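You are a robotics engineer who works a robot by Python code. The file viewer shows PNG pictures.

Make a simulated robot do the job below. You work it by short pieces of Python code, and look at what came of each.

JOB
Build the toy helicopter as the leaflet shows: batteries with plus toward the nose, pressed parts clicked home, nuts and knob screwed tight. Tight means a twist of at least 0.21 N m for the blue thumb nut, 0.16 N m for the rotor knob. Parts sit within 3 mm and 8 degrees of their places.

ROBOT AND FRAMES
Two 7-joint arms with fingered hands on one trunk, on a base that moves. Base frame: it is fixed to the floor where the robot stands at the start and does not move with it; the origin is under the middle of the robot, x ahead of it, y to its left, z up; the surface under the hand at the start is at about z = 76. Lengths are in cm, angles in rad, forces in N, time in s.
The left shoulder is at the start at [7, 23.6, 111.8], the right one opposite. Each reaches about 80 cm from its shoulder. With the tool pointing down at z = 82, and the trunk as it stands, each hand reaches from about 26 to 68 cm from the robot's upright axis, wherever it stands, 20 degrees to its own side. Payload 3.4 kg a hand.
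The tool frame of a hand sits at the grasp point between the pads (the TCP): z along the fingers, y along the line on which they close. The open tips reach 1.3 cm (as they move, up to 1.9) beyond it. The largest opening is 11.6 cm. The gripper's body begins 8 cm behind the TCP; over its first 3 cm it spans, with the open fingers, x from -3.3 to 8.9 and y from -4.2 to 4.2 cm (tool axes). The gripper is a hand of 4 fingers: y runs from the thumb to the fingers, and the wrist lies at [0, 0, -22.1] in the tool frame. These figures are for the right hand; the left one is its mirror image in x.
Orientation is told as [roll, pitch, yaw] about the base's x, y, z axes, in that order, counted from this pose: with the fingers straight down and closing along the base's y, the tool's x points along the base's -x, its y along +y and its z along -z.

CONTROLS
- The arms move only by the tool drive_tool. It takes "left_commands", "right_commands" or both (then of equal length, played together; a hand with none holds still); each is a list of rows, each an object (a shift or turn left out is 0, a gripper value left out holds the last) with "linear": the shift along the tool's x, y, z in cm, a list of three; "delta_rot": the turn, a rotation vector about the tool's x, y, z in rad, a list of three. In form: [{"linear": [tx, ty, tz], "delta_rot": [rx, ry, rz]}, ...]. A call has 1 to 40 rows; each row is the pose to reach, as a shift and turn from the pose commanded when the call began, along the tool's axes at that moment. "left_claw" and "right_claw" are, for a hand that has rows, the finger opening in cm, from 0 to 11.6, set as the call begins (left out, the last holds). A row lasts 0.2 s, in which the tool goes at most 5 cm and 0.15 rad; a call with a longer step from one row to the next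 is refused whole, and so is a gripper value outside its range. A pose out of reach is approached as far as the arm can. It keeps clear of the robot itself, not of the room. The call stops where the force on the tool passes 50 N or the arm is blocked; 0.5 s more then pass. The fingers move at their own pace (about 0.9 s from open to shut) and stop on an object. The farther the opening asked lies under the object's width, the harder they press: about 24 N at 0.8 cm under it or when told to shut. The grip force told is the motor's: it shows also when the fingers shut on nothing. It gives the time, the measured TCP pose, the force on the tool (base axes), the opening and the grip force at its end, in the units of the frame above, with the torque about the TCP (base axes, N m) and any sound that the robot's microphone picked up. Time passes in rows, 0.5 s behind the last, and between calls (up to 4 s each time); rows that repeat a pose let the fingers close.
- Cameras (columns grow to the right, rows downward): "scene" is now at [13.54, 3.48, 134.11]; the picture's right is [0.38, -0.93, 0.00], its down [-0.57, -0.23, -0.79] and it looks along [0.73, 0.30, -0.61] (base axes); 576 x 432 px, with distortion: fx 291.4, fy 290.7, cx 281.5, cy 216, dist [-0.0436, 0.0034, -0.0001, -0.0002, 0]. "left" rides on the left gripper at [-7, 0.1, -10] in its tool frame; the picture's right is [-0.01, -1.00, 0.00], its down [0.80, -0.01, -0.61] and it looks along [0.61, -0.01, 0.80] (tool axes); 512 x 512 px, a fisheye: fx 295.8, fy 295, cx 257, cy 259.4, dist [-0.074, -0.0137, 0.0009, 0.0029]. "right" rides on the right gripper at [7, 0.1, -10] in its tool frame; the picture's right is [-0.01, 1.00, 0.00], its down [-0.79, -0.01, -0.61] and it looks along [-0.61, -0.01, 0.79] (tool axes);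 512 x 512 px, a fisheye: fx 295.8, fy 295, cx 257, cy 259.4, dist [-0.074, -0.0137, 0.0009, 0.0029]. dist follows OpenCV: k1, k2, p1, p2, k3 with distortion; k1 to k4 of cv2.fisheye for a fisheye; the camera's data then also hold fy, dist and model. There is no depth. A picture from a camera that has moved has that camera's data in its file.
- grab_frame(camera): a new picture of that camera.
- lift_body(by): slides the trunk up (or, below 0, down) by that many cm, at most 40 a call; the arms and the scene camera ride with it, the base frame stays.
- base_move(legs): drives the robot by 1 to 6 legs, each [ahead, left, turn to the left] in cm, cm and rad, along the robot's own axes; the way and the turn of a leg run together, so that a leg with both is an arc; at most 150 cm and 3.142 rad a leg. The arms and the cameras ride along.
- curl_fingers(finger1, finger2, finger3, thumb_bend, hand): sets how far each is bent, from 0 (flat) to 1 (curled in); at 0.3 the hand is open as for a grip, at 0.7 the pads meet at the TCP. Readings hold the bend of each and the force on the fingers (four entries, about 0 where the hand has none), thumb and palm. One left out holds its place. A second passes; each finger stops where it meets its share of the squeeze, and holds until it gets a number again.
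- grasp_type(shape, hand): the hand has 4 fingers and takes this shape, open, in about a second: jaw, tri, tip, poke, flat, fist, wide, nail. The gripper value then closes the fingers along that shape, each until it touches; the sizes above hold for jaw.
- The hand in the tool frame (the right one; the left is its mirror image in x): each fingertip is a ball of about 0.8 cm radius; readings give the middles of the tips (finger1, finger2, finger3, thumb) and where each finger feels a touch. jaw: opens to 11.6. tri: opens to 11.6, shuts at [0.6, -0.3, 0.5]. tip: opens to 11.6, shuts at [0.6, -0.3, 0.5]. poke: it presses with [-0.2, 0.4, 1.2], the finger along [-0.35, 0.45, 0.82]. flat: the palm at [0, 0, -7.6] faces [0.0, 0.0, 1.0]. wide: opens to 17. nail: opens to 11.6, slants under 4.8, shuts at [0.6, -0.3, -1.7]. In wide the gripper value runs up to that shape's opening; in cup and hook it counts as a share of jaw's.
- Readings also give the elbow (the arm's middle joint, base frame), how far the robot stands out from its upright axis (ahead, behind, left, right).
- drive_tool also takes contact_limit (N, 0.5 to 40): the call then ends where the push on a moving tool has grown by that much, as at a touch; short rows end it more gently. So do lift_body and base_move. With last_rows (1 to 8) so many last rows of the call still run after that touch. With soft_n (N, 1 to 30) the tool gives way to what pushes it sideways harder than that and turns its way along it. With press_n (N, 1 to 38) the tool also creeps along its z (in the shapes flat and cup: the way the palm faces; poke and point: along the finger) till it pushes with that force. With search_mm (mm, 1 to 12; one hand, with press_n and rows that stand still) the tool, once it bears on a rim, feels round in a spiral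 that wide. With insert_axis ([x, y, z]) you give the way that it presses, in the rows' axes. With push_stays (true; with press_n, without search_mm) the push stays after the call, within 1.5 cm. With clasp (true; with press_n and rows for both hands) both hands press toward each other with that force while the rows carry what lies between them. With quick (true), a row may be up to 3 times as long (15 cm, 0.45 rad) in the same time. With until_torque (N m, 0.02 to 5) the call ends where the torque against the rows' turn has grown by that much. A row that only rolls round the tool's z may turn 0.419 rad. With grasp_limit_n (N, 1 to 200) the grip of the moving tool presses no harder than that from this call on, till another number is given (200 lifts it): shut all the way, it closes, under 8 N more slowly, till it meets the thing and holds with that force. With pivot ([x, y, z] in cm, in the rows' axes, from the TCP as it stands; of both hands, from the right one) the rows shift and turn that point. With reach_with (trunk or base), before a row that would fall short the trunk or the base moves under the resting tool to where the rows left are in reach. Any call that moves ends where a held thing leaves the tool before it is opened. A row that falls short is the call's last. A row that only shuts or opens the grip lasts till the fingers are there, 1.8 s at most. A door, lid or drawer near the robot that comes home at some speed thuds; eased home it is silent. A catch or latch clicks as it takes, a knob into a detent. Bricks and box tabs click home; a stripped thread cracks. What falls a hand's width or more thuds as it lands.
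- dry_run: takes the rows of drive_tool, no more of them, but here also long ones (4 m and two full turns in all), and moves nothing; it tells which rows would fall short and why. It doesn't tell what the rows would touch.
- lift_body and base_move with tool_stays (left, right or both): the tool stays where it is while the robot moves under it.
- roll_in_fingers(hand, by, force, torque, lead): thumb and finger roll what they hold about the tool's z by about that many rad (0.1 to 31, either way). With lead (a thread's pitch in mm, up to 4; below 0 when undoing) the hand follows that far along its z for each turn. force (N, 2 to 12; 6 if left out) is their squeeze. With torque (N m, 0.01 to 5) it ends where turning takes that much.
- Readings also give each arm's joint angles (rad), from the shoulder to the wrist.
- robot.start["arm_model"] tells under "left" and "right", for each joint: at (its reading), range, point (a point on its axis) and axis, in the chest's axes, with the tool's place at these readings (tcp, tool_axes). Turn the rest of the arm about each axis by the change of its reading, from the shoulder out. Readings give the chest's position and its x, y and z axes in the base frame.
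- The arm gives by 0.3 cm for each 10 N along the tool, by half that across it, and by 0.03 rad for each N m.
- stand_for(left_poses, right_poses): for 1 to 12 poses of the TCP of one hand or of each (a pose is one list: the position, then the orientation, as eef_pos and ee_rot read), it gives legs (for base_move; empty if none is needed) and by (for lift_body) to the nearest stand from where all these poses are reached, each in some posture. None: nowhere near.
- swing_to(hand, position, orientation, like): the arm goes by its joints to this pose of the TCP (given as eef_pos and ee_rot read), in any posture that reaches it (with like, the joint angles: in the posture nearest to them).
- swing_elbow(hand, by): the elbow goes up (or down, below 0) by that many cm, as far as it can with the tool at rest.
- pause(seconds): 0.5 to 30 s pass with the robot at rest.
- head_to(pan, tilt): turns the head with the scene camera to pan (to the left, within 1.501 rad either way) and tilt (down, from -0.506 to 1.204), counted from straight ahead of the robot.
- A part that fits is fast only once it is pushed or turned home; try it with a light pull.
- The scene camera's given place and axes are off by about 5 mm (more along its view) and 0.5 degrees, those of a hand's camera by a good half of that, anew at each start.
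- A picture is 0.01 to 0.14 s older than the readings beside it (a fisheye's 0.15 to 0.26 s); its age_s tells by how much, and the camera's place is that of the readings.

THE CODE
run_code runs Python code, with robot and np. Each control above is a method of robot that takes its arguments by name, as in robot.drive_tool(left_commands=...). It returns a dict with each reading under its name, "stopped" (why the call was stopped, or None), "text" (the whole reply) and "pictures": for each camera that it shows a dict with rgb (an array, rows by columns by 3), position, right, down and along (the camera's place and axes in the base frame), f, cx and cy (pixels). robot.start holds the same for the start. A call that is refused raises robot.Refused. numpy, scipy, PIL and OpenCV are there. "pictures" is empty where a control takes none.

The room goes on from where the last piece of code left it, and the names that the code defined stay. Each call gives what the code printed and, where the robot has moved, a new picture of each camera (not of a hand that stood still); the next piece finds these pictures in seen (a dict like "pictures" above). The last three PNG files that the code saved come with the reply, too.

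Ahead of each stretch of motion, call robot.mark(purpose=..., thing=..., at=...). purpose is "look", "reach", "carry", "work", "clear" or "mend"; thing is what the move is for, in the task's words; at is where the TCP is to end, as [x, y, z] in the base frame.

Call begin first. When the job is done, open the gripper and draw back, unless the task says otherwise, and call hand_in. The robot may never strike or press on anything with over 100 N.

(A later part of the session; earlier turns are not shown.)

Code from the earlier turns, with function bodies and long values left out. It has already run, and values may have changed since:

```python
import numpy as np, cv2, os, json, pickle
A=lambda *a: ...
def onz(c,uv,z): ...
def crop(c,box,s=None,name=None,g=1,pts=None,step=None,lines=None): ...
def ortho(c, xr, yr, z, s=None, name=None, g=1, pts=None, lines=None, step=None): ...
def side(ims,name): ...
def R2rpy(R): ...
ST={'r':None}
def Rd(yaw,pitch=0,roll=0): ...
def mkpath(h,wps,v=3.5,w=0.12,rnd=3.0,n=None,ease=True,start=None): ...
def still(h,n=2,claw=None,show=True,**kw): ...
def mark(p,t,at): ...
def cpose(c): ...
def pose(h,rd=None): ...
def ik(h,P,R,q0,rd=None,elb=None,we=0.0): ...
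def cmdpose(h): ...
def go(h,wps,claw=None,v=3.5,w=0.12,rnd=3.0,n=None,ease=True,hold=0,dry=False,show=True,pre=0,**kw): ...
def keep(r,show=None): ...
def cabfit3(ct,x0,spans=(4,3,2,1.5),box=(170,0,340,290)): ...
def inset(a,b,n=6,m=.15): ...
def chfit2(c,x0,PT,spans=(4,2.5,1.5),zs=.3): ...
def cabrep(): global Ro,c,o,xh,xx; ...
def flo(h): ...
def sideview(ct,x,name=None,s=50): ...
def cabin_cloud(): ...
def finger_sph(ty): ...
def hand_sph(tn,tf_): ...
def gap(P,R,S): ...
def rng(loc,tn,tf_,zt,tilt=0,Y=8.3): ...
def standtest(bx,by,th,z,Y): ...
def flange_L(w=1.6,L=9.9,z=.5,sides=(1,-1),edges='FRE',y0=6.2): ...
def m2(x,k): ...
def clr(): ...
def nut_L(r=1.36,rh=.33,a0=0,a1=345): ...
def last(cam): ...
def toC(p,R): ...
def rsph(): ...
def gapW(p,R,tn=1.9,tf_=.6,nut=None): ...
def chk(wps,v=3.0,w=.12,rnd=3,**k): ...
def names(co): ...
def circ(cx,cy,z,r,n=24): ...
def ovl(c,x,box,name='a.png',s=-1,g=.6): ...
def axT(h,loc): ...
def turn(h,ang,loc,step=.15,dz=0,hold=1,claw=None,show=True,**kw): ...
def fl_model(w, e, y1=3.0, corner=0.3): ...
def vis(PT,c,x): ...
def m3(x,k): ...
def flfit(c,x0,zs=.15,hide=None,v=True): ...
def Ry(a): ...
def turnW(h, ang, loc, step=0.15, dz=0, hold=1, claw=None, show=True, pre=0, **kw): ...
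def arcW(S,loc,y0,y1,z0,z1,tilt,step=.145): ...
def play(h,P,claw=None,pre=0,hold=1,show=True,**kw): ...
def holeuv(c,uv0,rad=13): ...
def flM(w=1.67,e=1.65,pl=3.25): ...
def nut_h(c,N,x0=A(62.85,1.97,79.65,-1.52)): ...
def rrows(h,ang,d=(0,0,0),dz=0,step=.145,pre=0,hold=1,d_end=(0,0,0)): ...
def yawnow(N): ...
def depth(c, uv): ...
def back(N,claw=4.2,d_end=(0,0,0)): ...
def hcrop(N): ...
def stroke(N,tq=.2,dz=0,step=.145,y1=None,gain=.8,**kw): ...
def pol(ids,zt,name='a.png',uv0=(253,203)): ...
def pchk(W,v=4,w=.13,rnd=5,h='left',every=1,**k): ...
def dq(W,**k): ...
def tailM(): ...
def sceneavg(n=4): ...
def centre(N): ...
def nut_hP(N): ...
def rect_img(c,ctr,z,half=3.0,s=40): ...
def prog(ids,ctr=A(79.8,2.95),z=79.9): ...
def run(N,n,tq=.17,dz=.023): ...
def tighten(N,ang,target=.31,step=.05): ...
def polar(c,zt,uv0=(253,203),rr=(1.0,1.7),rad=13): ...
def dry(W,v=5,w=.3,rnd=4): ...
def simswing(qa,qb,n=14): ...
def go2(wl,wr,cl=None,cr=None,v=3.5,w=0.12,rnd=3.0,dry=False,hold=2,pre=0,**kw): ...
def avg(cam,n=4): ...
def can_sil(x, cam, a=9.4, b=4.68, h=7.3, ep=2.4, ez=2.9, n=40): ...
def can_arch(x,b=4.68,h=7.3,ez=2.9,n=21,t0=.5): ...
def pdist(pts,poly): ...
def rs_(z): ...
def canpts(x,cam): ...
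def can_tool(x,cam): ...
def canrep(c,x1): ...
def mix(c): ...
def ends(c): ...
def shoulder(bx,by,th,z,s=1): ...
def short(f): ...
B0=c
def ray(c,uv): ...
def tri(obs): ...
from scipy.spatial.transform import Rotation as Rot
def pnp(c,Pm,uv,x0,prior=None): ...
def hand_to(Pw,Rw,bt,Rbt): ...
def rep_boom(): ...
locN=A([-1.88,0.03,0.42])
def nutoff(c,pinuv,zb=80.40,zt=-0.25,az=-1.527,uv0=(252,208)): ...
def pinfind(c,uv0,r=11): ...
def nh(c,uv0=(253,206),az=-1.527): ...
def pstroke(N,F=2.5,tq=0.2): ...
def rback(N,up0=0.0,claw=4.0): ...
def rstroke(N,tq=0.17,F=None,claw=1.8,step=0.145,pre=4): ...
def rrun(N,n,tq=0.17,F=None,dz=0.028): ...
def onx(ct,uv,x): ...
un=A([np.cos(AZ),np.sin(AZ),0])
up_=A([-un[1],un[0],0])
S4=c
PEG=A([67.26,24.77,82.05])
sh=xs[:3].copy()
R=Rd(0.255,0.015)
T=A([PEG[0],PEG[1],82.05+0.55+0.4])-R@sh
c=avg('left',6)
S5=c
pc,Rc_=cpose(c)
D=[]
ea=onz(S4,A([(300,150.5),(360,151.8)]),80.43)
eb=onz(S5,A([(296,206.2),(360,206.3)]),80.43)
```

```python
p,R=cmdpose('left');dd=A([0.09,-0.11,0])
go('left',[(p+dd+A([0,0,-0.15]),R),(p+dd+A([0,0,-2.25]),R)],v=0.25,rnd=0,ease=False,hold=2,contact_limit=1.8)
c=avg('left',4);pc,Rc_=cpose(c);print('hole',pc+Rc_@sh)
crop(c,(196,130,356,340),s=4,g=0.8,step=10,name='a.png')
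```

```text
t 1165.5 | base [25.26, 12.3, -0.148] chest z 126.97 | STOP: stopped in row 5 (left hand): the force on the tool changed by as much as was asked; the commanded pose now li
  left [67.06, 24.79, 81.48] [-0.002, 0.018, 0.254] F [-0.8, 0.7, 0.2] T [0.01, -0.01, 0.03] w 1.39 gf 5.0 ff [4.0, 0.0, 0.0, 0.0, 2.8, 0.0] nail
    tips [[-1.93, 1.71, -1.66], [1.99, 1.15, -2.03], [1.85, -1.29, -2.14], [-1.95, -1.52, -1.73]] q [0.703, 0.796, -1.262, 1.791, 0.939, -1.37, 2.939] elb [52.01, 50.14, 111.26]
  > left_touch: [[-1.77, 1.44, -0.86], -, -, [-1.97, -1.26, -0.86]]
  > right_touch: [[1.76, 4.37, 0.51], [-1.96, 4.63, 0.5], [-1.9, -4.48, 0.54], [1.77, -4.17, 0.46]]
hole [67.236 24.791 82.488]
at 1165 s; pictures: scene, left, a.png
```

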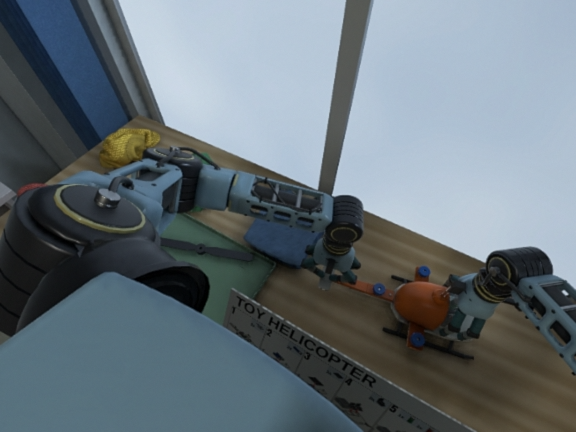

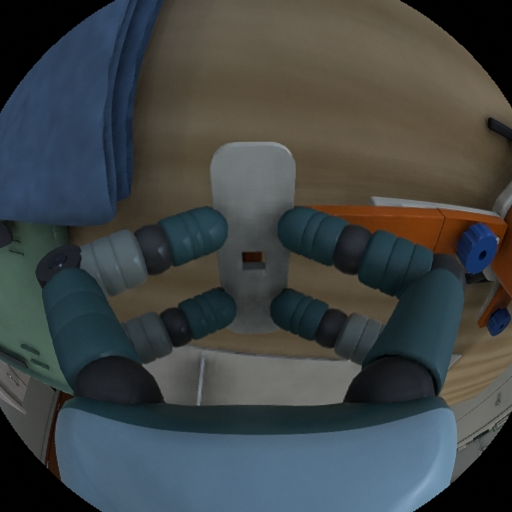

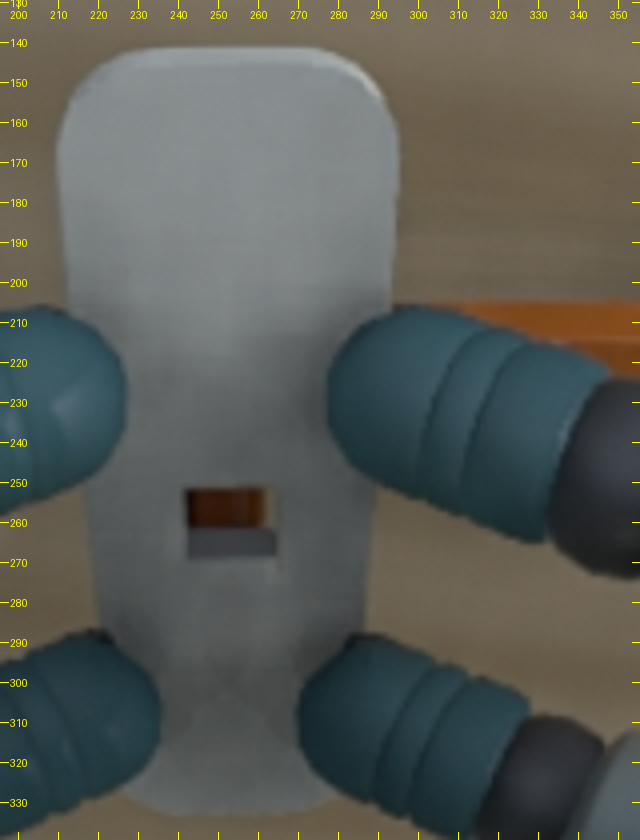

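```python
p,R=cmdpose('left');dd=-0.11*un
go('left',[(p+dd+A([0,0,-0.05]),R),(p+dd+A([0,0,-1.6]),R)],v=0.25,rnd=0,ease=False,hold=2,contact_limit=1.8)
c=avg('left',4);pc,Rc_=cpose(c);print('hole',pc+Rc_@sh)
crop(c,(196,130,356,340),s=4,g=0.8,step=10,name='a.png')
```

```text
t 1167.0 | base [25.26, 12.29, -0.148] chest z 126.97 | STOP: stopped in row 5 (left hand): the force on the tool changed by as much as was asked; the commanded pose now li
  left [66.99, 24.92, 80.78] [-0.002, 0.018, 0.254] F [0.9, 0.7, -0.3] T [0.0, -0.01, 0.02] w 1.43 gf 4.8 ff [4.4, 0.1, 0.0, 0.1, 5.2, 0.1] nail
    tips [[-1.89, 1.53, -1.8], [1.99, 1.15, -2.03], [1.81, -1.2, -2.0], [-1.85, -1.61, -1.74]] q [0.691, 0.794, -1.265, 1.778, 0.929, -1.356, 2.934] elb [52.1, 50.11, 111.12]
  > left_touch: [[-1.88, 1.43, -0.93], -, -, [-1.77, -1.33, -0.79]]
  > right_touch: [[1.78, 4.42, 0.48], [-1.9, 4.66, 0.5], [-1.97, -4.59, 0.53], [1.84, -4.26, 0.5]]
hole [67.078 24.817 81.781]
at 1167 s; pictures: scene, left, a.png
```

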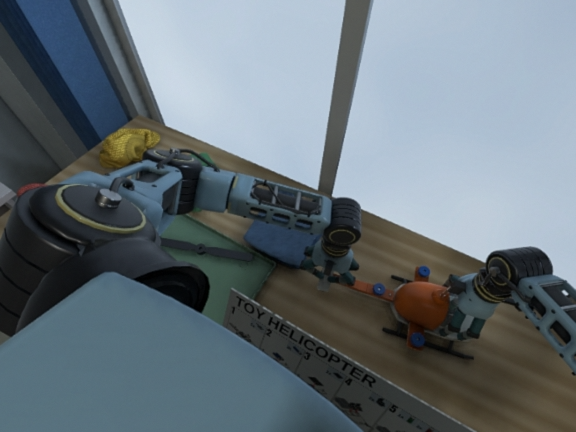

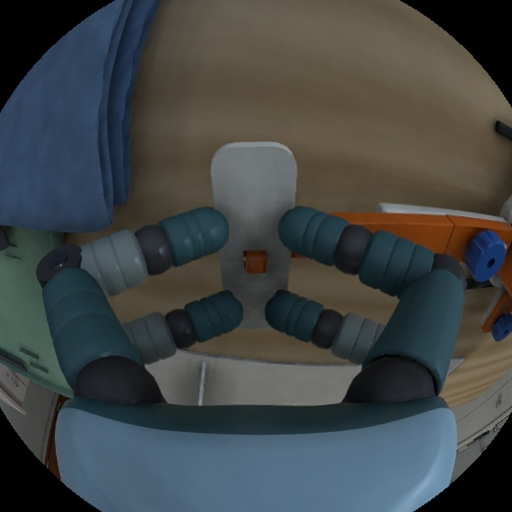

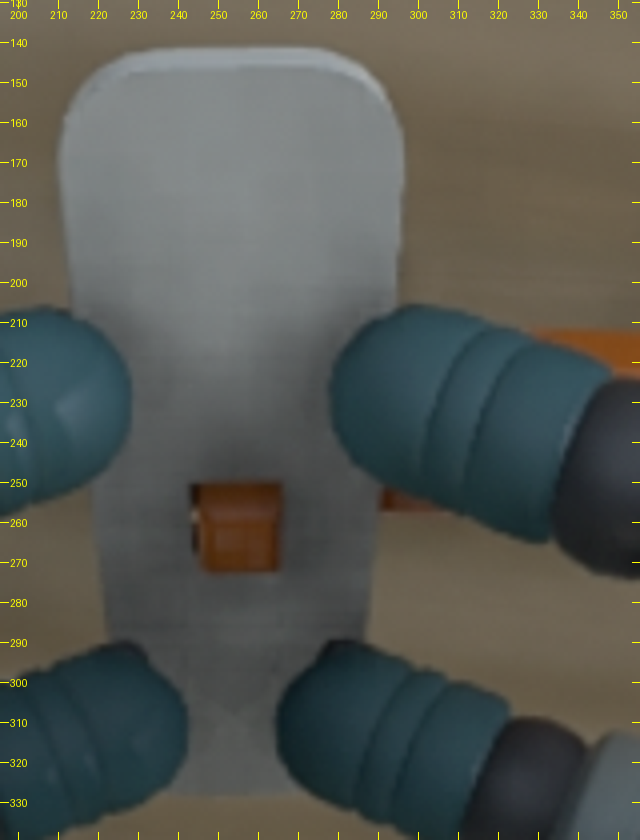

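```python
p,R=cmdpose('left');dd=0.08*up_+0.04*un
go('left',[(p+dd+A([0,0,-0.15]),R),(p+dd+A([0,0,-0.95]),R)],v=0.25,rnd=0,ease=False,hold=2,contact_limit=2.5)
c=avg('left',4);pc,Rc_=cpose(c);print('hole',pc+Rc_@sh)
crop(c,(196,130,356,340),s=4,g=0.8,step=10,name='a.png')
```

```text
t 1168.8 | base [25.26, 12.3, -0.148] chest z 126.97 | STOP: stopped in row 6 (left hand): the force on the tool changed by as much as was asked; the commanded pose now li
  left [67.25, 24.93, 79.96] [-0.002, 0.018, 0.254] F [-0.1, 0.3, 0.6] T [0.04, 0.0, 0.01] w 1.46 gf 5.3 ff [5.0, 0.1, 0.1, 0.0, 5.4, 0.1] nail
    tips [[-1.82, 1.73, -1.69], [1.99, 1.15, -2.03], [1.81, -1.2, -2.0], [-1.85, -1.61, -1.74]] q [0.682, 0.778, -1.267, 1.745, 0.92, -1.339, 2.923] elb [52.06, 49.88, 111.03]
  > left_mean force: [-1.76, -0.8, 1.71]
  > left_touch: [[-1.83, 1.41, -0.91], -, -, [-1.77, -1.43, -0.91]]
  > right_touch: [[1.85, 4.43, 0.57], [-1.91, 4.78, 0.45], [-1.88, -4.44, 0.53], [1.75, -4.27, 0.49]]
hole [67.455 24.881 80.921]
at 1169 s; pictures: scene, left, a.png
```

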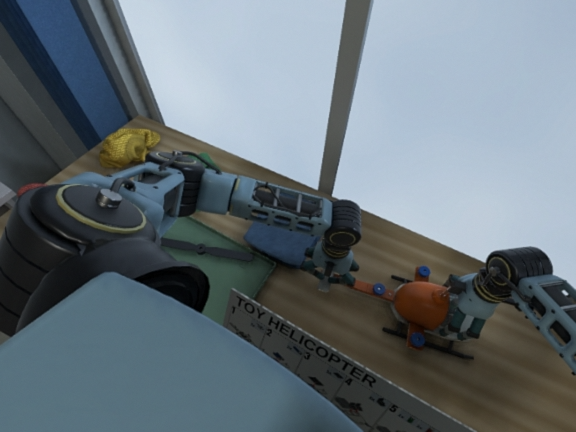

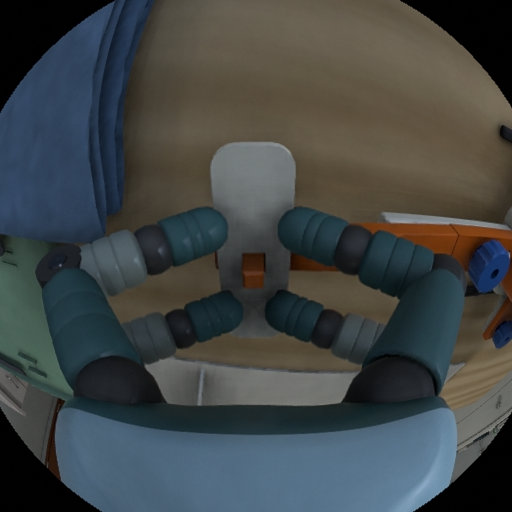

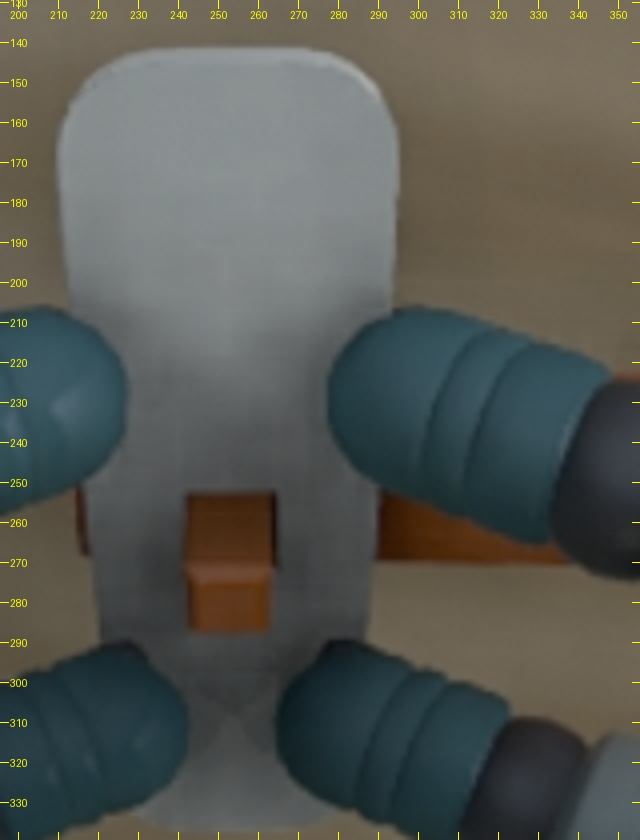

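```python
p,R=pose('left')
mark('clear','white stabiliser',p+A([-1,2,8]))
go('left',[(p+A([-0.04,-0.02,0.04]),R)],n=1,ease=False,hold=3,claw=4.0,show=False);print(ST['r']['left_finger forces'],ST['r']['left_fingertips'])
p,R=cmdpose('left')
go('left',[(p+A([0,0,3]),R),(p+A([-1.0,2.5,9]),Rd(0.1))],v=2.5,rnd=2,hold=1)
c=avg('left',4);S6=c;cS=sceneavg(6);FS0=cS
side([crop(c,(216,110,356,260),s=4,g=0.8),crop(cS,(145,190,185,230),s=14,g=0.8,step=5),crop(B0,(452,155,512,255),s=6,g=0.8,step=10)],'a.png')
```

```text
[0.0, 0.0, 0.1, 0.0, 0.1, 0.0] [[-1.9, 2.62, -1.57], [1.91, 2.59, -1.64], [1.88, -2.63, -1.55], [-1.89, -2.65, -1.59]]
t 1173.2 | base [25.26, 12.3, -0.148] chest z 126.97 
  left [66.13, 27.36, 88.96] [-0.005, 0.0, 0.103] F [0.1, -0.4, 0.2] T [0.0, 0.01, 0.02] w 3.95 gf 0.0 ff [0.0, 0.1, 0.0, 0.0, 0.0, 0.0] nail
    tips [[-1.9, 2.62, -1.57], [1.91, 2.59, -1.64], [1.88, -2.63, -1.55], [-1.89, -2.65, -1.59]] q [0.749, 0.974, -1.173, 2.047, 1.044, -1.491, 2.824] elb [51.19, 53.9, 114.83]
  > right_touch: [[1.79, 4.5, 0.57], [-1.85, 4.71, 0.53], [-1.84, -4.47, 0.52], [1.82, -4.22, 0.52]]
at 1173 s; pictures: scene, left, a.png
```

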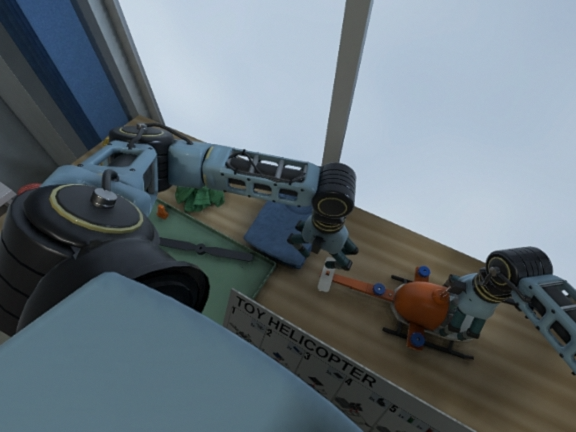

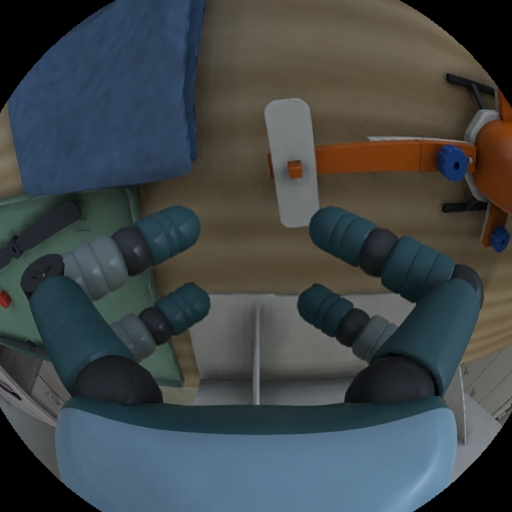

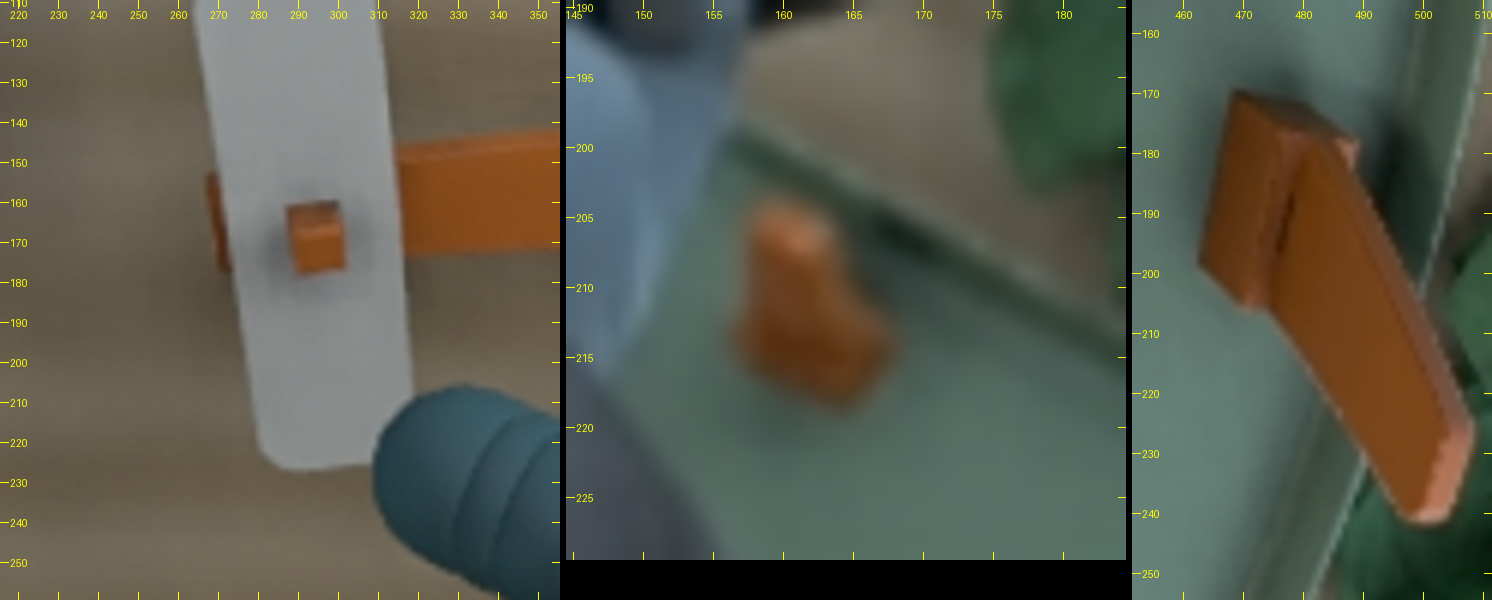

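```python
b1=onz(B0,(468.2,169.5),76.45);b2=onz(B0,(462.3,198.5),76.45);print(b1,b2,np.linalg.norm(b1-b2))
def onvert(c,uv,P):
    d=ray(c,uv);o=c['position'];t=((P-o)[:2]@d[:2])/(d[:2]@d[:2]);return o+t*d
t1=onvert(B0,(476.5,176.3),b1);t2=onvert(B0,(470.3,205.5),b2);print(t1,t2)
t3=onz(B0,(489,178.2),t1[2]);print(t3,np.linalg.norm(t3-t1))
fa=(b1-b2)/np.linalg.norm(b1-b2);fn=A([fa[1],-fa[0],0]);print('axis',np.arctan2(fa[1],fa[0]))
wb=np.linalg.norm(t3-t1);FC=(b1+b2)/2+fn*wb/2;print('centre',FC)
def onpl(c,uv,P,n):
    d=ray(c,uv);o=c['position'];return o+d*((P-o)@n)/(d@n)
for nm,uv in [('root +y',(481,177.8)),('root -y',(474.5,206)),('top +y',(504.5,225)),('top -y',(497.5,240.5))]:
    q=onpl(B0,uv,FC-0.25*fn,fn);print(nm,q.round(2),'along',((q-FC)@fa).round(2),'h',(q[2]-76.45).round(2))
print('peg',onz(S6,(294.7,171.7),82.05))
```

```text
[55.966 75.437 76.45 ] [56.36  72.704 76.45 ] 2.7611795685489633
[55.961 75.412 77.736] [56.377 72.754 77.743]
[57.707 75.709 77.736] 1.7708250004281387
axis 1.7139370064315413
centre [57.039 74.197 76.45 ]
root +y [56.61 75.44 77.73] along 1.29 h 1.28
root -y [56.99 72.81 77.71] along -1.36 h 1.26
top +y [56.86 73.66 81.94] along -0.51 h 5.49
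top -y [57.08 72.15 81.74] along -2.03 h 5.29
peg [67.209 25.007 82.05 ]
at 1173 s; pictures: none, as the robot has not moved
```

```python
FA=1.714;AZ=-1.29
PEG=A([67.24,24.85,82.05])
for yp in (FA,FA-np.pi):
    R=Rd(yp);T=A([FC[0],FC[1],78.55])-R@locN
    ys=np.linspace(0.1,yp,4);ye=yp+(AZ-FA);yb=np.linspace(yp,ye,5)
    R2=Rd(ye);T2=A([PEG[0],PEG[1],83.1])-R2@locN
    W=[(A([62,48,92]),Rd(ys[1])),(A([58,66,91]),Rd(ys[2])),(T+A([0,0,8]),R),(T,R),(T+A([0,0,7]),R),(A([60,62,90]),Rd(yb[1])),(A([63,48,90]),Rd(yb[2])),(A([65,35,89]),Rd(yb[3])),(T2+A([0,0,3]),R2),(T2,R2)]
    P=mkpath('left',W,5,0.2,2,start=cmdpose('left'));q=A(ST['r']['left_joint angles']);out=[]
    for p_,R_ in P[::3]:
        s=ik('left',p_,R_,q);q=s[0];out.append((np.round(p_).astype(int).tolist(),round(float(q[6]),2)))
    print(yp,out);go('left',W,v=5,w=0.3,rnd=2,dry=True)
```

```text
1.714 [([66, 30, 89], 2.85), ([63, 44, 91], 2.9), ([60, 59, 91], 2.78), ([58, 70, 89], 2.83), ([57, 72, 80], 2.86), ([59, 67, 88], 2.81), ([61, 58, 90], 2.61), ([63, 47, 90], 2.43), ([65, 37, 89], 2.13), ([66, 30, 87], 1.69), ([67, 27, 84], 1.46)]
dry 26 every row is in reach
-1.4275926535897931 [([66, 30, 89], 2.72), ([63, 44, 91], 2.04), ([60, 59, 91], 1.11), ([57, 72, 89], 0.05), ([57, 76, 81], -0.49), ([58, 69, 88], -0.42), ([61, 58, 90], -0.53), ([63, 47, 90], -0.72), ([65, 37, 89], -1.01), ([67, 27, 87], -1.41), ([68, 23, 84], -1.65)]
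dry 27 every row is in reach
at 1173 s; pictures: scene
```

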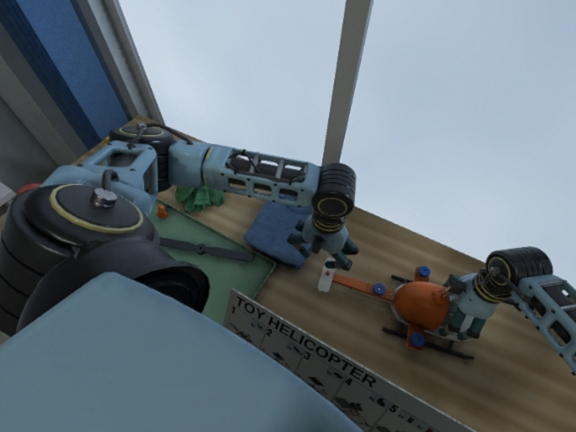

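```python
R=Rd(FA);TF=A([FC[0],FC[1],78.55])-R@locN
mark('reach','orange fin',TF)
keep(robot.grasp_type(shape='tip',hand='left'),None)
W=[(A([62,48,92]),Rd(0.65)),(A([58,66,90]),Rd(1.3)),(TF+A([0,0,6.0]),R)]
go('left',W,claw=2.6,v=4,w=0.13,rnd=4,hold=2)
c=avg('left',6);F0=c
crop(c,(196,110,316,260),s=6,g=0.8,step=10,name='a.png')
```

```text
t 1178.2 | base [25.26, 12.3, -0.148] chest z 126.79 
  left [57.66, 72.41, 85.07] [0.002, -0.005, 1.708] F [0.0, 0.0, -0.1] T [0.0, -0.01, 0.02] w 2.57 gf 0.1 ff [0.1, 0.0, 0.0, 0.0, 0.1, 0.1] tip
    tips [[-1.89, 2.15, 0.53], [1.87, 2.19, 0.5], [1.93, -2.04, 0.52], [-1.95, -2.07, 0.49]] q [0.552, 1.765, -1.456, 1.428, 1.981, -0.74, 2.92] elb [38.48, 62.11, 129.02]
  > left_mean force: [0.25, 0.06, -0.17]
  > right_touch: [[1.83, 4.43, 0.47], [-1.87, 4.73, 0.4], [-1.88, -4.48, 0.52], [1.77, -4.12, 0.48]]
at 1178 s; pictures: scene, left, a.png
```

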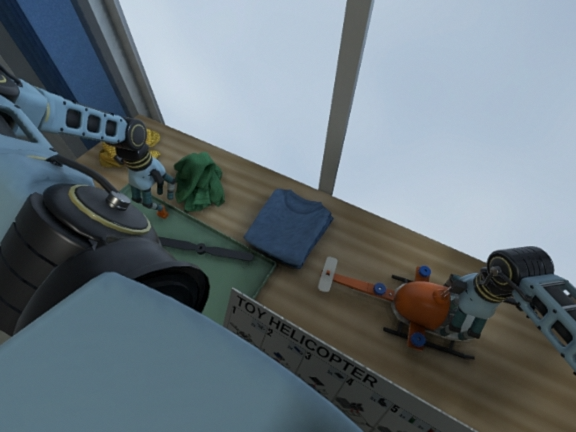

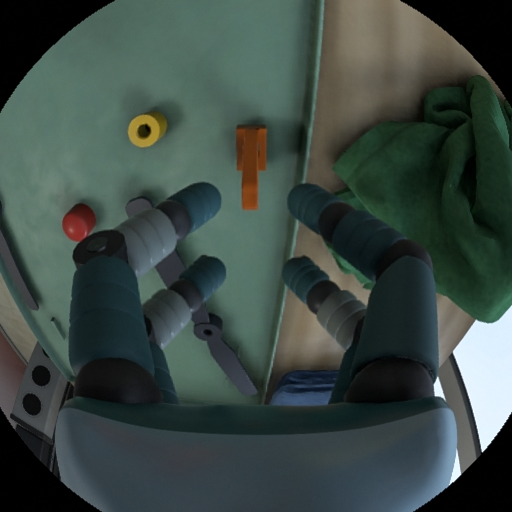

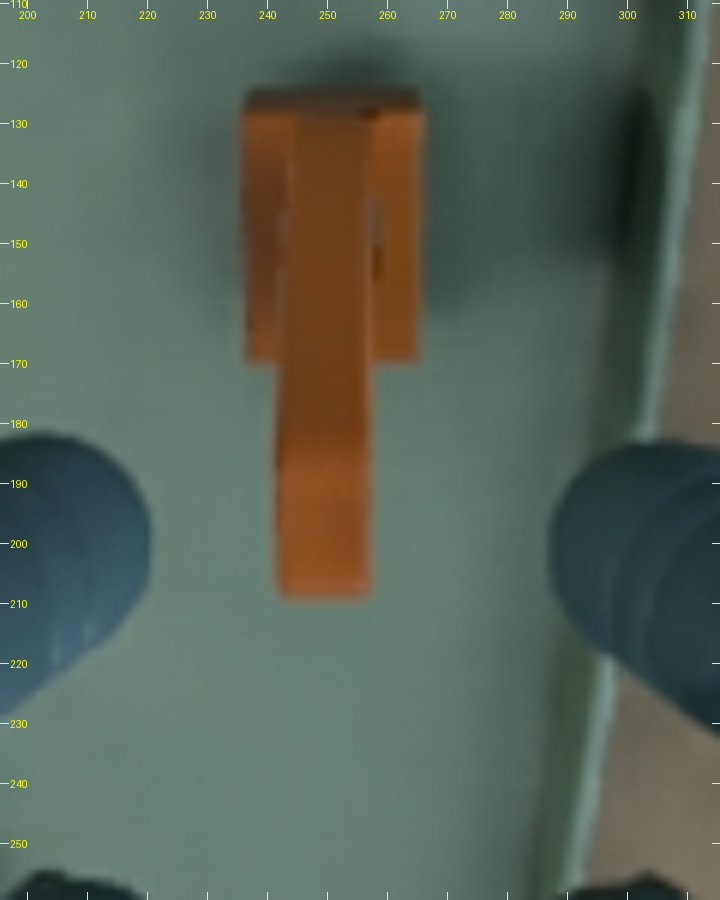

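```python
q=onz(c,A([(235.7,128.3),(266.2,128.3),(265.4,169.8),(236.2,169.8)]),77.74);FC=q.mean(0);d=(q[0]+q[1]-q[2]-q[3]);FA=np.arctan2(d[1],d[0])
print(FC,FA,np.linalg.norm(q[0]-q[1]),np.linalg.norm(q[1]-q[2]),'slit',onz(c,(258,149),77.74),'top',onz(c,(249.5,198),81.85),'rim',onz(c,(304,170),77.7))
R=Rd(FA);TF=A([FC[0],FC[1],78.58])-R@A([-1.9,0.03,0.45])
go('left',[(TF+A([0,0,3]),R),(TF,R)],claw=2.2,v=1.5,rnd=1,hold=2,contact_limit=2.5)
c=avg('left',4);F1=c
crop(c,(186,140,326,300),s=5,g=0.8,step=10,name='a.png')
```

```text
[56.95  74.422 77.74 ] 1.7057731210702243 1.809804556543806 2.75991261417551 slit [57.378 74.498 77.74 ] top [57.162 73.026 81.85 ] rim [60.45  73.569 77.7  ]
t 1181.8 | base [25.26, 12.3, -0.148] chest z 126.79 
  left [57.4, 72.54, 79.02] [-0.003, 0.004, 1.705] F [-0.7, -0.2, 0.5] T [-0.03, 0.0, 0.02] w 2.09 gf 0.0 ff [0.0, 0.0, 0.0, 0.0, 0.1, 0.0] tip
    tips [[-1.91, 1.93, 0.5], [1.9, 1.91, 0.48], [1.93, -1.92, 0.53], [-1.87, -1.91, 0.42]] q [0.506, 1.595, -1.524, 1.253, 2.075, -0.634, 2.826] elb [40.52, 61.86, 124.88]
  > left_mean force: [0.18, -0.03, -0.12]
  > right_touch: [[1.82, 4.4, 0.54], [-1.99, 4.67, 0.5], [-1.87, -4.45, 0.55], [1.78, -4.21, 0.55]]
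at 1182 s; pictures: scene, left, a.png
```

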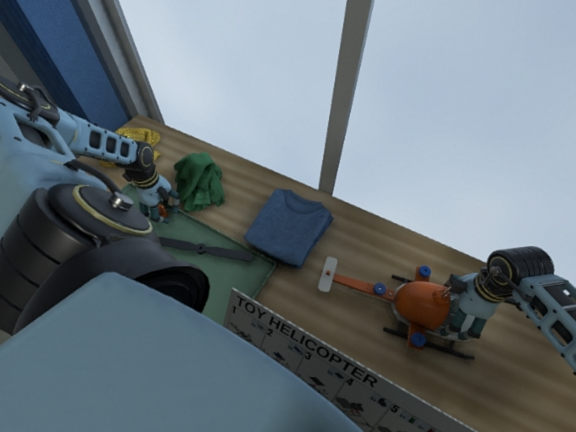

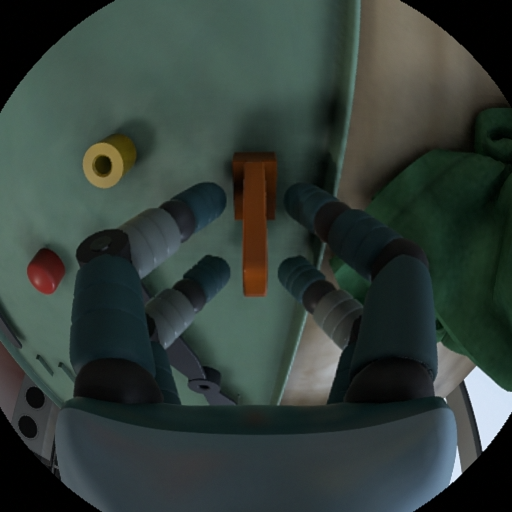

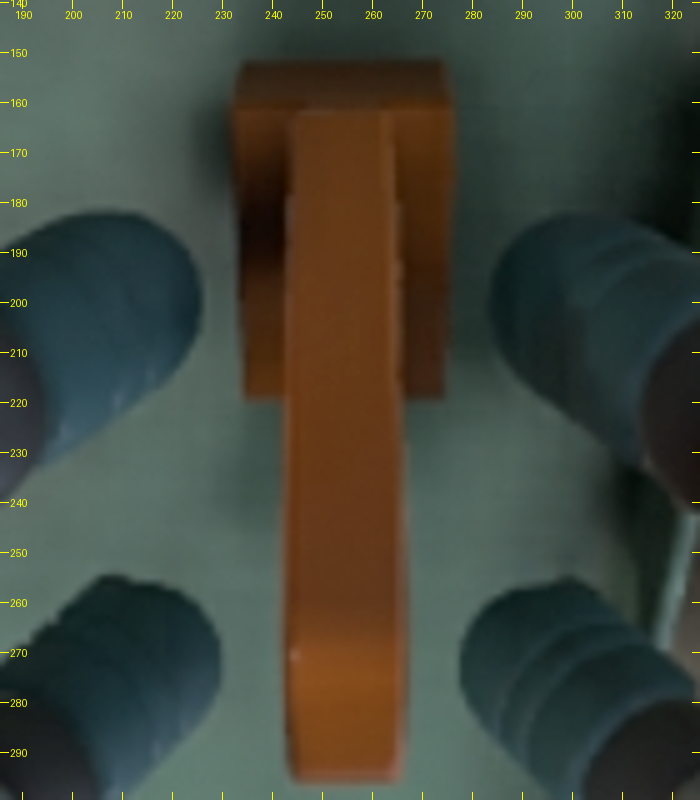

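```python
still('left',6,claw=0,grasp_limit_n=14)
c=avg('left',4);F2=c
crop(c,(186,140,326,300),s=5,g=0.8,step=10,name='a.png')
```

```text
t 1184.2 | base [25.26, 12.3, -0.148] chest z 126.79 
  left [57.4, 72.55, 79.03] [-0.003, 0.004, 1.705] F [0.6, -0.7, -0.2] T [0.0, 0.02, 0.01] w 0.0 gf 13.8 ff [14.3, 0.0, 0.0, 0.0, 14.3, 0.0] tip
    tips [[-1.92, 1.15, 0.49], [1.95, 0.55, 0.32], [1.82, -0.61, 0.36], [-1.92, -0.65, 0.45]] q [0.506, 1.595, -1.524, 1.253, 2.075, -0.634, 2.826] elb [40.52, 61.86, 124.88]
  > left_mean force: [-0.07, -0.35, -0.13]
  > left_touch: [[-1.95, 0.67, 0.52], -, -, [-1.9, -0.17, 0.52]]
  > right_touch: [[1.79, 4.49, 0.44], [-1.88, 4.71, 0.47], [-1.91, -4.52, 0.5], [1.82, -4.17, 0.55]]
at 1184 s; pictures: scene, left, a.png
```

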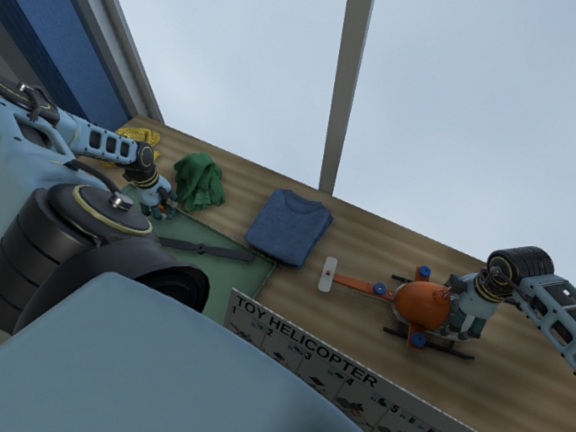

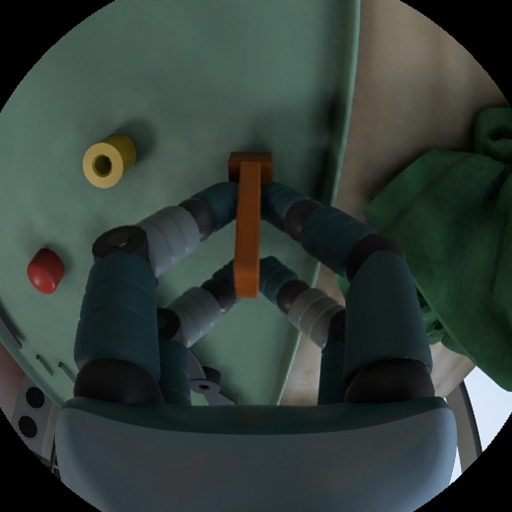

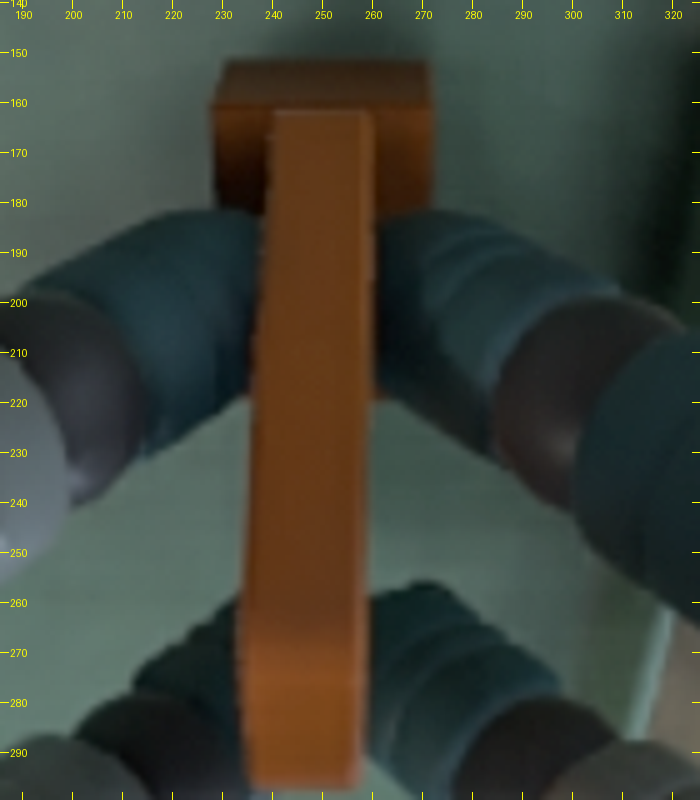

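```python
p,R=cmdpose('left');un=A([np.cos(AZ),np.sin(AZ),0]);up_=A([-un[1],un[0],0])
R2=Rd(AZ);locF=A([-1.93,0.2,2.57])
HF=A([PEG[0],PEG[1],82.9])-2.8*un-R2@locF
W=[(p+A([0,0,6]),R),(A([60,62,90]),Rd(0.9)),(A([63,48,90]),Rd(0.0)),(A([64.5,36,89]),Rd(-0.9)),(HF,R2)]
pchk(W,v=3.5,w=0.13,rnd=3,every=3)
mark('carry','orange fin',A([PEG[0],PEG[1],80.98])-R2@locF)
go('left',W,v=3.5,w=0.13,rnd=3,hold=2)
c=avg('left',6);F3=c
crop(c,(186,70,326,300),s=4,g=0.8,step=10,name='a.png')
```

```text
leaflet hand/arm, cabin: [(37.0, 26.2, 62.4), (34.5, 26.2, 59.2), (30.2, 26.2, 53.7), (25.9, 26.2, 48.2), (20.9, 26.2, 42.4), (17.0, 24.4, 36.1), (14.5, 21.9, 31.1), (13.2, 20.0, 26.8), (14.4, 17.7, 19.6)]
q end [ 0.72  1.1  -1.23  2.05  1.05 -1.37  1.49]
dry 27 every row is in reach
t 1191.0 | base [25.26, 12.3, -0.148] chest z 126.82 
  left [65.76, 29.43, 85.44] [-0.002, -0.002, -1.291] F [-0.4, 0.2, -0.1] T [-0.01, 0.05, 0.01] w 0.0 gf 14.0 ff [14.4, 0.0, 0.1, 0.0, 14.4, 0.0] tip
    tips [[-1.92, 1.15, 0.49], [1.95, 0.55, 0.32], [1.82, -0.61, 0.36], [-1.92, -0.65, 0.45]] q [0.742, 1.023, -1.264, 2.004, 1.018, -1.37, 1.401] elb [50.5, 54.97, 115.5]
  > left_mean force: [0.05, 0.04, -0.31]
  > left_touch: [[-1.92, 0.6, 0.49], -, -, [-1.9, -0.25, 0.44]]
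  > right_touch: [[1.76, 4.41, 0.45], [-1.89, 4.76, 0.57], [-1.93, -4.53, 0.52], [1.82, -4.14, 0.47]]
at 1191 s; pictures: scene, left, a.png
```

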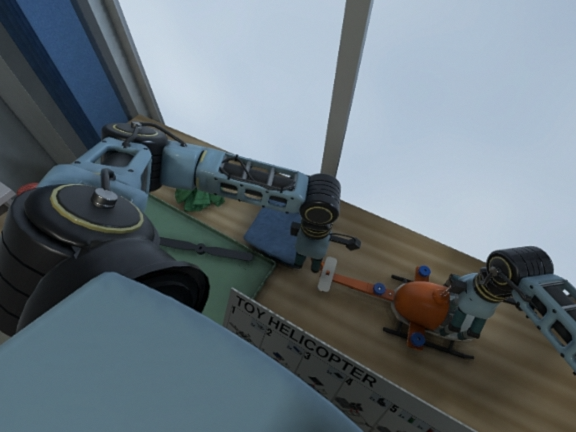

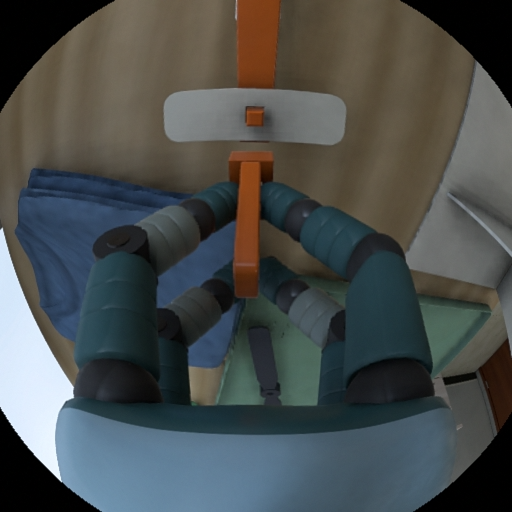

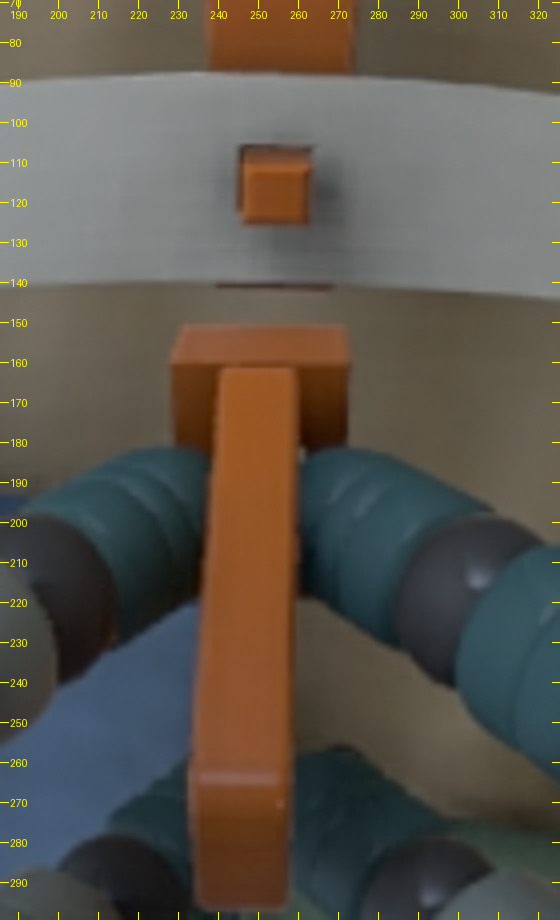

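```python
uvF1=A([(234.3,151.6),(274.7,151.6),(232,161),(276.5,161),(244,295.8),(266.3,295.8)])
Pw=np.vstack([onz(F1,uvF1[:2],76.45),onz(F1,uvF1[2:4],77.74),onz(F1,uvF1[4:],81.8)])
q=onz(F1,A([(232,161),(276.5,161),(274.5,219.3),(234.6,219.3)]),77.74);o=q.mean(0);o[2]=76.45;d=q[0]+q[1]-q[2]-q[3];d/=np.linalg.norm(d)
FM=(Pw-o)@np.stack([d,np.cross([0,0,1],d),[0,0,1]],1);print(FM.round(2))
def finfit(c,uv):
    pc,Rc_=cpose(c);x0=np.r_[pc+Rc_@locF,0,0,R2rpy(Rc_)[2]]
    x,e=pnp(c,FM,A(uv),x0,prior=[1,1,.15,.02,.05,1]);Rw=Rot.from_rotvec(x[3:]).as_matrix()
    ft=Rc_.T@(x[:3]-pc);Rft=Rc_.T@Rw;print('fin',x[:3].round(2),'ypr',Rot.from_matrix(Rw).as_euler('ZYX').round(3),'e',round(e,2),'tool',ft.round(2));return ft,Rft,x
finfit(F2,[(230.3,151.5),(271.5,151.5),(227.7,160.3),(272.4,160.3),(235.3,297),(258,297.3)])
ft,Rft,xf=finfit(F3,[(231,150.7),(271.8,150.9),(228.2,160.2),(273,160.6),(235,296.3),(257.3,296.5)])
crop(c,(236,98,276,136),s=18,g=0.8,step=5,name='a.png')
pg=onz(c,(254.6,118.3),82.05);print('peg',pg,'base front',onz(c,(254.7,106.8),80.98))
e=onz(c,A([(237.5,86),(273.6,86),(236.5,5),(279.5,5)]),80.43);d=e[2]+e[3]-e[0]-e[1];print('boom az',np.arctan2(d[1],d[0]))
e=onz(c,A([(185,90),(325,93),(185,141),(325,144)]),80.98);d=e[0]+e[2]-e[1]-e[3];print('stab az',np.arctan2(d[1],d[0])-np.pi/2)
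```

```text
[[ 1.41  0.88  0.  ]
 [ 1.4  -0.91  0.  ]
 [ 1.39  0.9   1.29]
 [ 1.38 -0.9   1.29]
 [-2.11  0.38  5.35]
 [-2.12 -0.4   5.35]]
fin [56.83 74.32 76.57] ypr [ 1.698 -0.002 -0.014] e 0.32 tool [-1.94  0.19  2.53]
fin [66.53 27.35 82.97] ypr [-1.307  0.    -0.013] e 0.29 tool [-1.95  0.18  2.54]
peg [67.145 24.627 82.05 ] base front [67.265 24.21  80.98 ]
boom az -1.306516532013513
stab az -1.3100323902211073
at 1191 s; pictures: a.png
```

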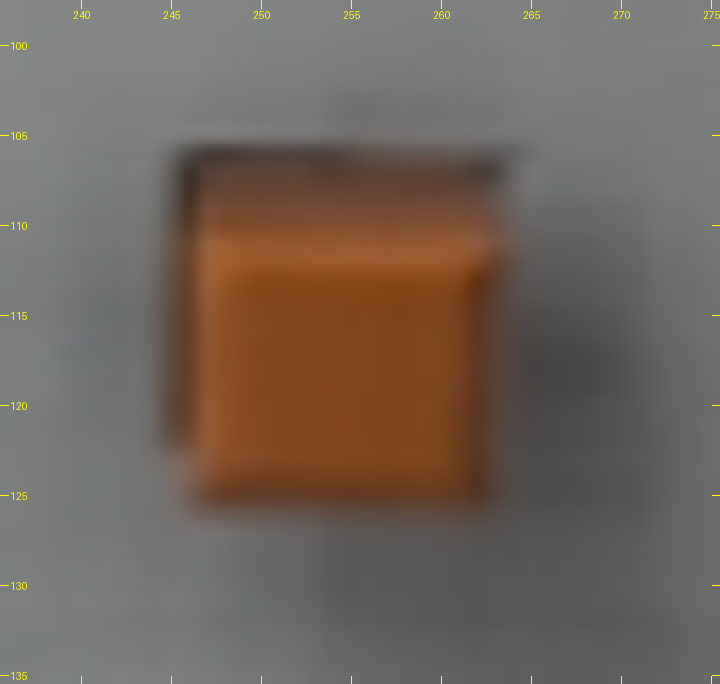

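```python
PEG=A([67.15,24.62,82.05]);AZ=-1.307;un=A([np.cos(AZ),np.sin(AZ),0]);up_=A([-un[1],un[0],0])
p,R=cmdpose('left');pc,Rc_=cpose(F3)
d=A([PEG[0],PEG[1],82.4])-xf[:3]
go('left',[(pc+d,R)],v=1.0,hold=2)
c=avg('left',6);F4=c;pc,Rc_=cpose(c);print('socket',pc+Rc_@ft)
side([ortho(F3,(60,74),(20,30),80.98,s=50,g=0.8,step=1),ortho(F4,(60,74),(20,30),80.98,s=50,g=0.8,step=1)],'a.png')
```

```text
t 1193.2 | base [25.26, 12.3, -0.148] chest z 126.82 
  left [66.34, 26.77, 84.79] [-0.003, -0.002, -1.292] F [-0.3, -0.4, 0.4] T [0.0, 0.02, -0.03] w 0.0 gf 13.9 ff [14.5, 0.1, 0.0, 0.1, 14.5, 0.0] tip
    tips [[-1.92, 1.15, 0.49], [1.95, 0.55, 0.32], [1.82, -0.61, 0.36], [-1.92, -0.65, 0.45]] q [0.756, 0.916, -1.271, 1.943, 0.991, -1.403, 1.428] elb [51.98, 52.59, 113.76]
  > left_mean force: [0.14, -0.2, -0.36]
  > left_touch: [[-1.98, 0.63, 0.4], -, -, [-1.98, -0.21, 0.51]]
  > right_touch: [[1.92, 4.45, 0.51], [-1.91, 4.64, 0.5], [-1.89, -4.53, 0.5], [1.83, -4.16, 0.51]]
socket [67.101 24.789 82.288]
at 1193 s; pictures: scene, left, a.png
```

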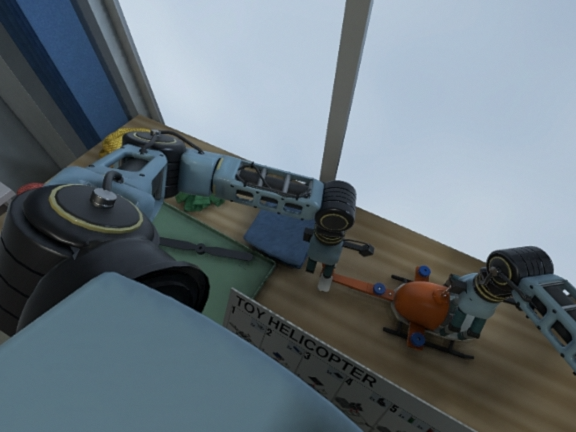

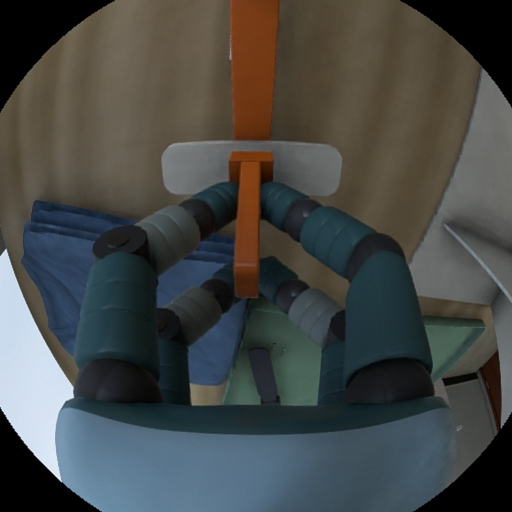

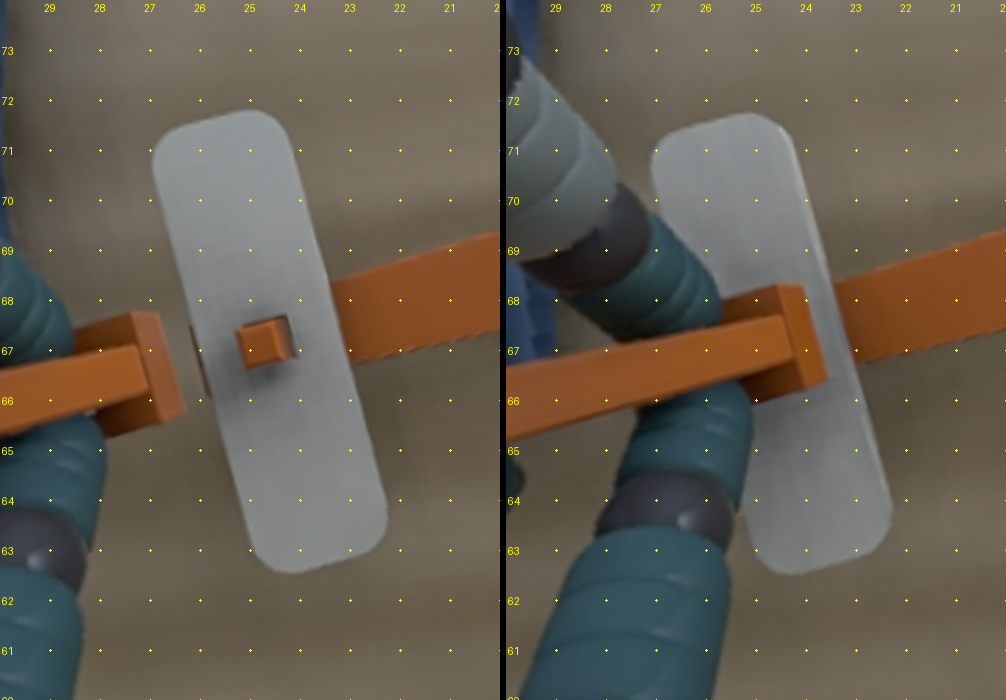

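```python
p,R=cmdpose('left')
go('left',[(p+A([0.02,-0.03,-1.45]),R)],v=0.25,ease=False,hold=2,contact_limit=2.5)
c=avg('left',4);F5=c;pc,Rc_=cpose(c);print('socket',pc+Rc_@ft)
side([crop(c,(150,120,356,300),s=4,g=0.8,step=10),ortho(c,(60,74),(20,30),80.98,s=50,g=0.8,step=1)],'a.png')
```

```text
t 1195.3 | base [25.26, 12.3, -0.148] chest z 126.81 | STOP: stopped in row 8 (left hand): the force on the tool changed by as much as was asked; the commanded pose now li
  left [66.41, 26.65, 83.39] [-0.002, -0.002, -1.292] F [0.7, 0.5, 0.2] T [0.04, -0.01, 0.01] w 0.0 gf 13.7 ff [15.0, 0.1, 0.0, 0.0, 15.1, 0.0] tip
    tips [[-1.92, 1.15, 0.49], [1.95, 0.55, 0.32], [1.82, -0.61, 0.36], [-1.79, -0.63, 0.53]] q [0.738, 0.901, -1.281, 1.911, 0.97, -1.379, 1.421] elb [51.92, 52.48, 112.84]
  > left_mean force: [0.2, -0.43, 2.41]
  > left_touch: [[-1.88, 0.58, 0.53], -, -, [-1.82, -0.2, 0.5]]
  > right_touch: [[1.84, 4.33, 0.55], [-1.92, 4.68, 0.56], [-1.9, -4.53, 0.41], [1.85, -4.19, 0.48]]
  > heard: snap
socket [67.187 24.577 81.042]
at 1195 s; pictures: scene, left, a.png
```

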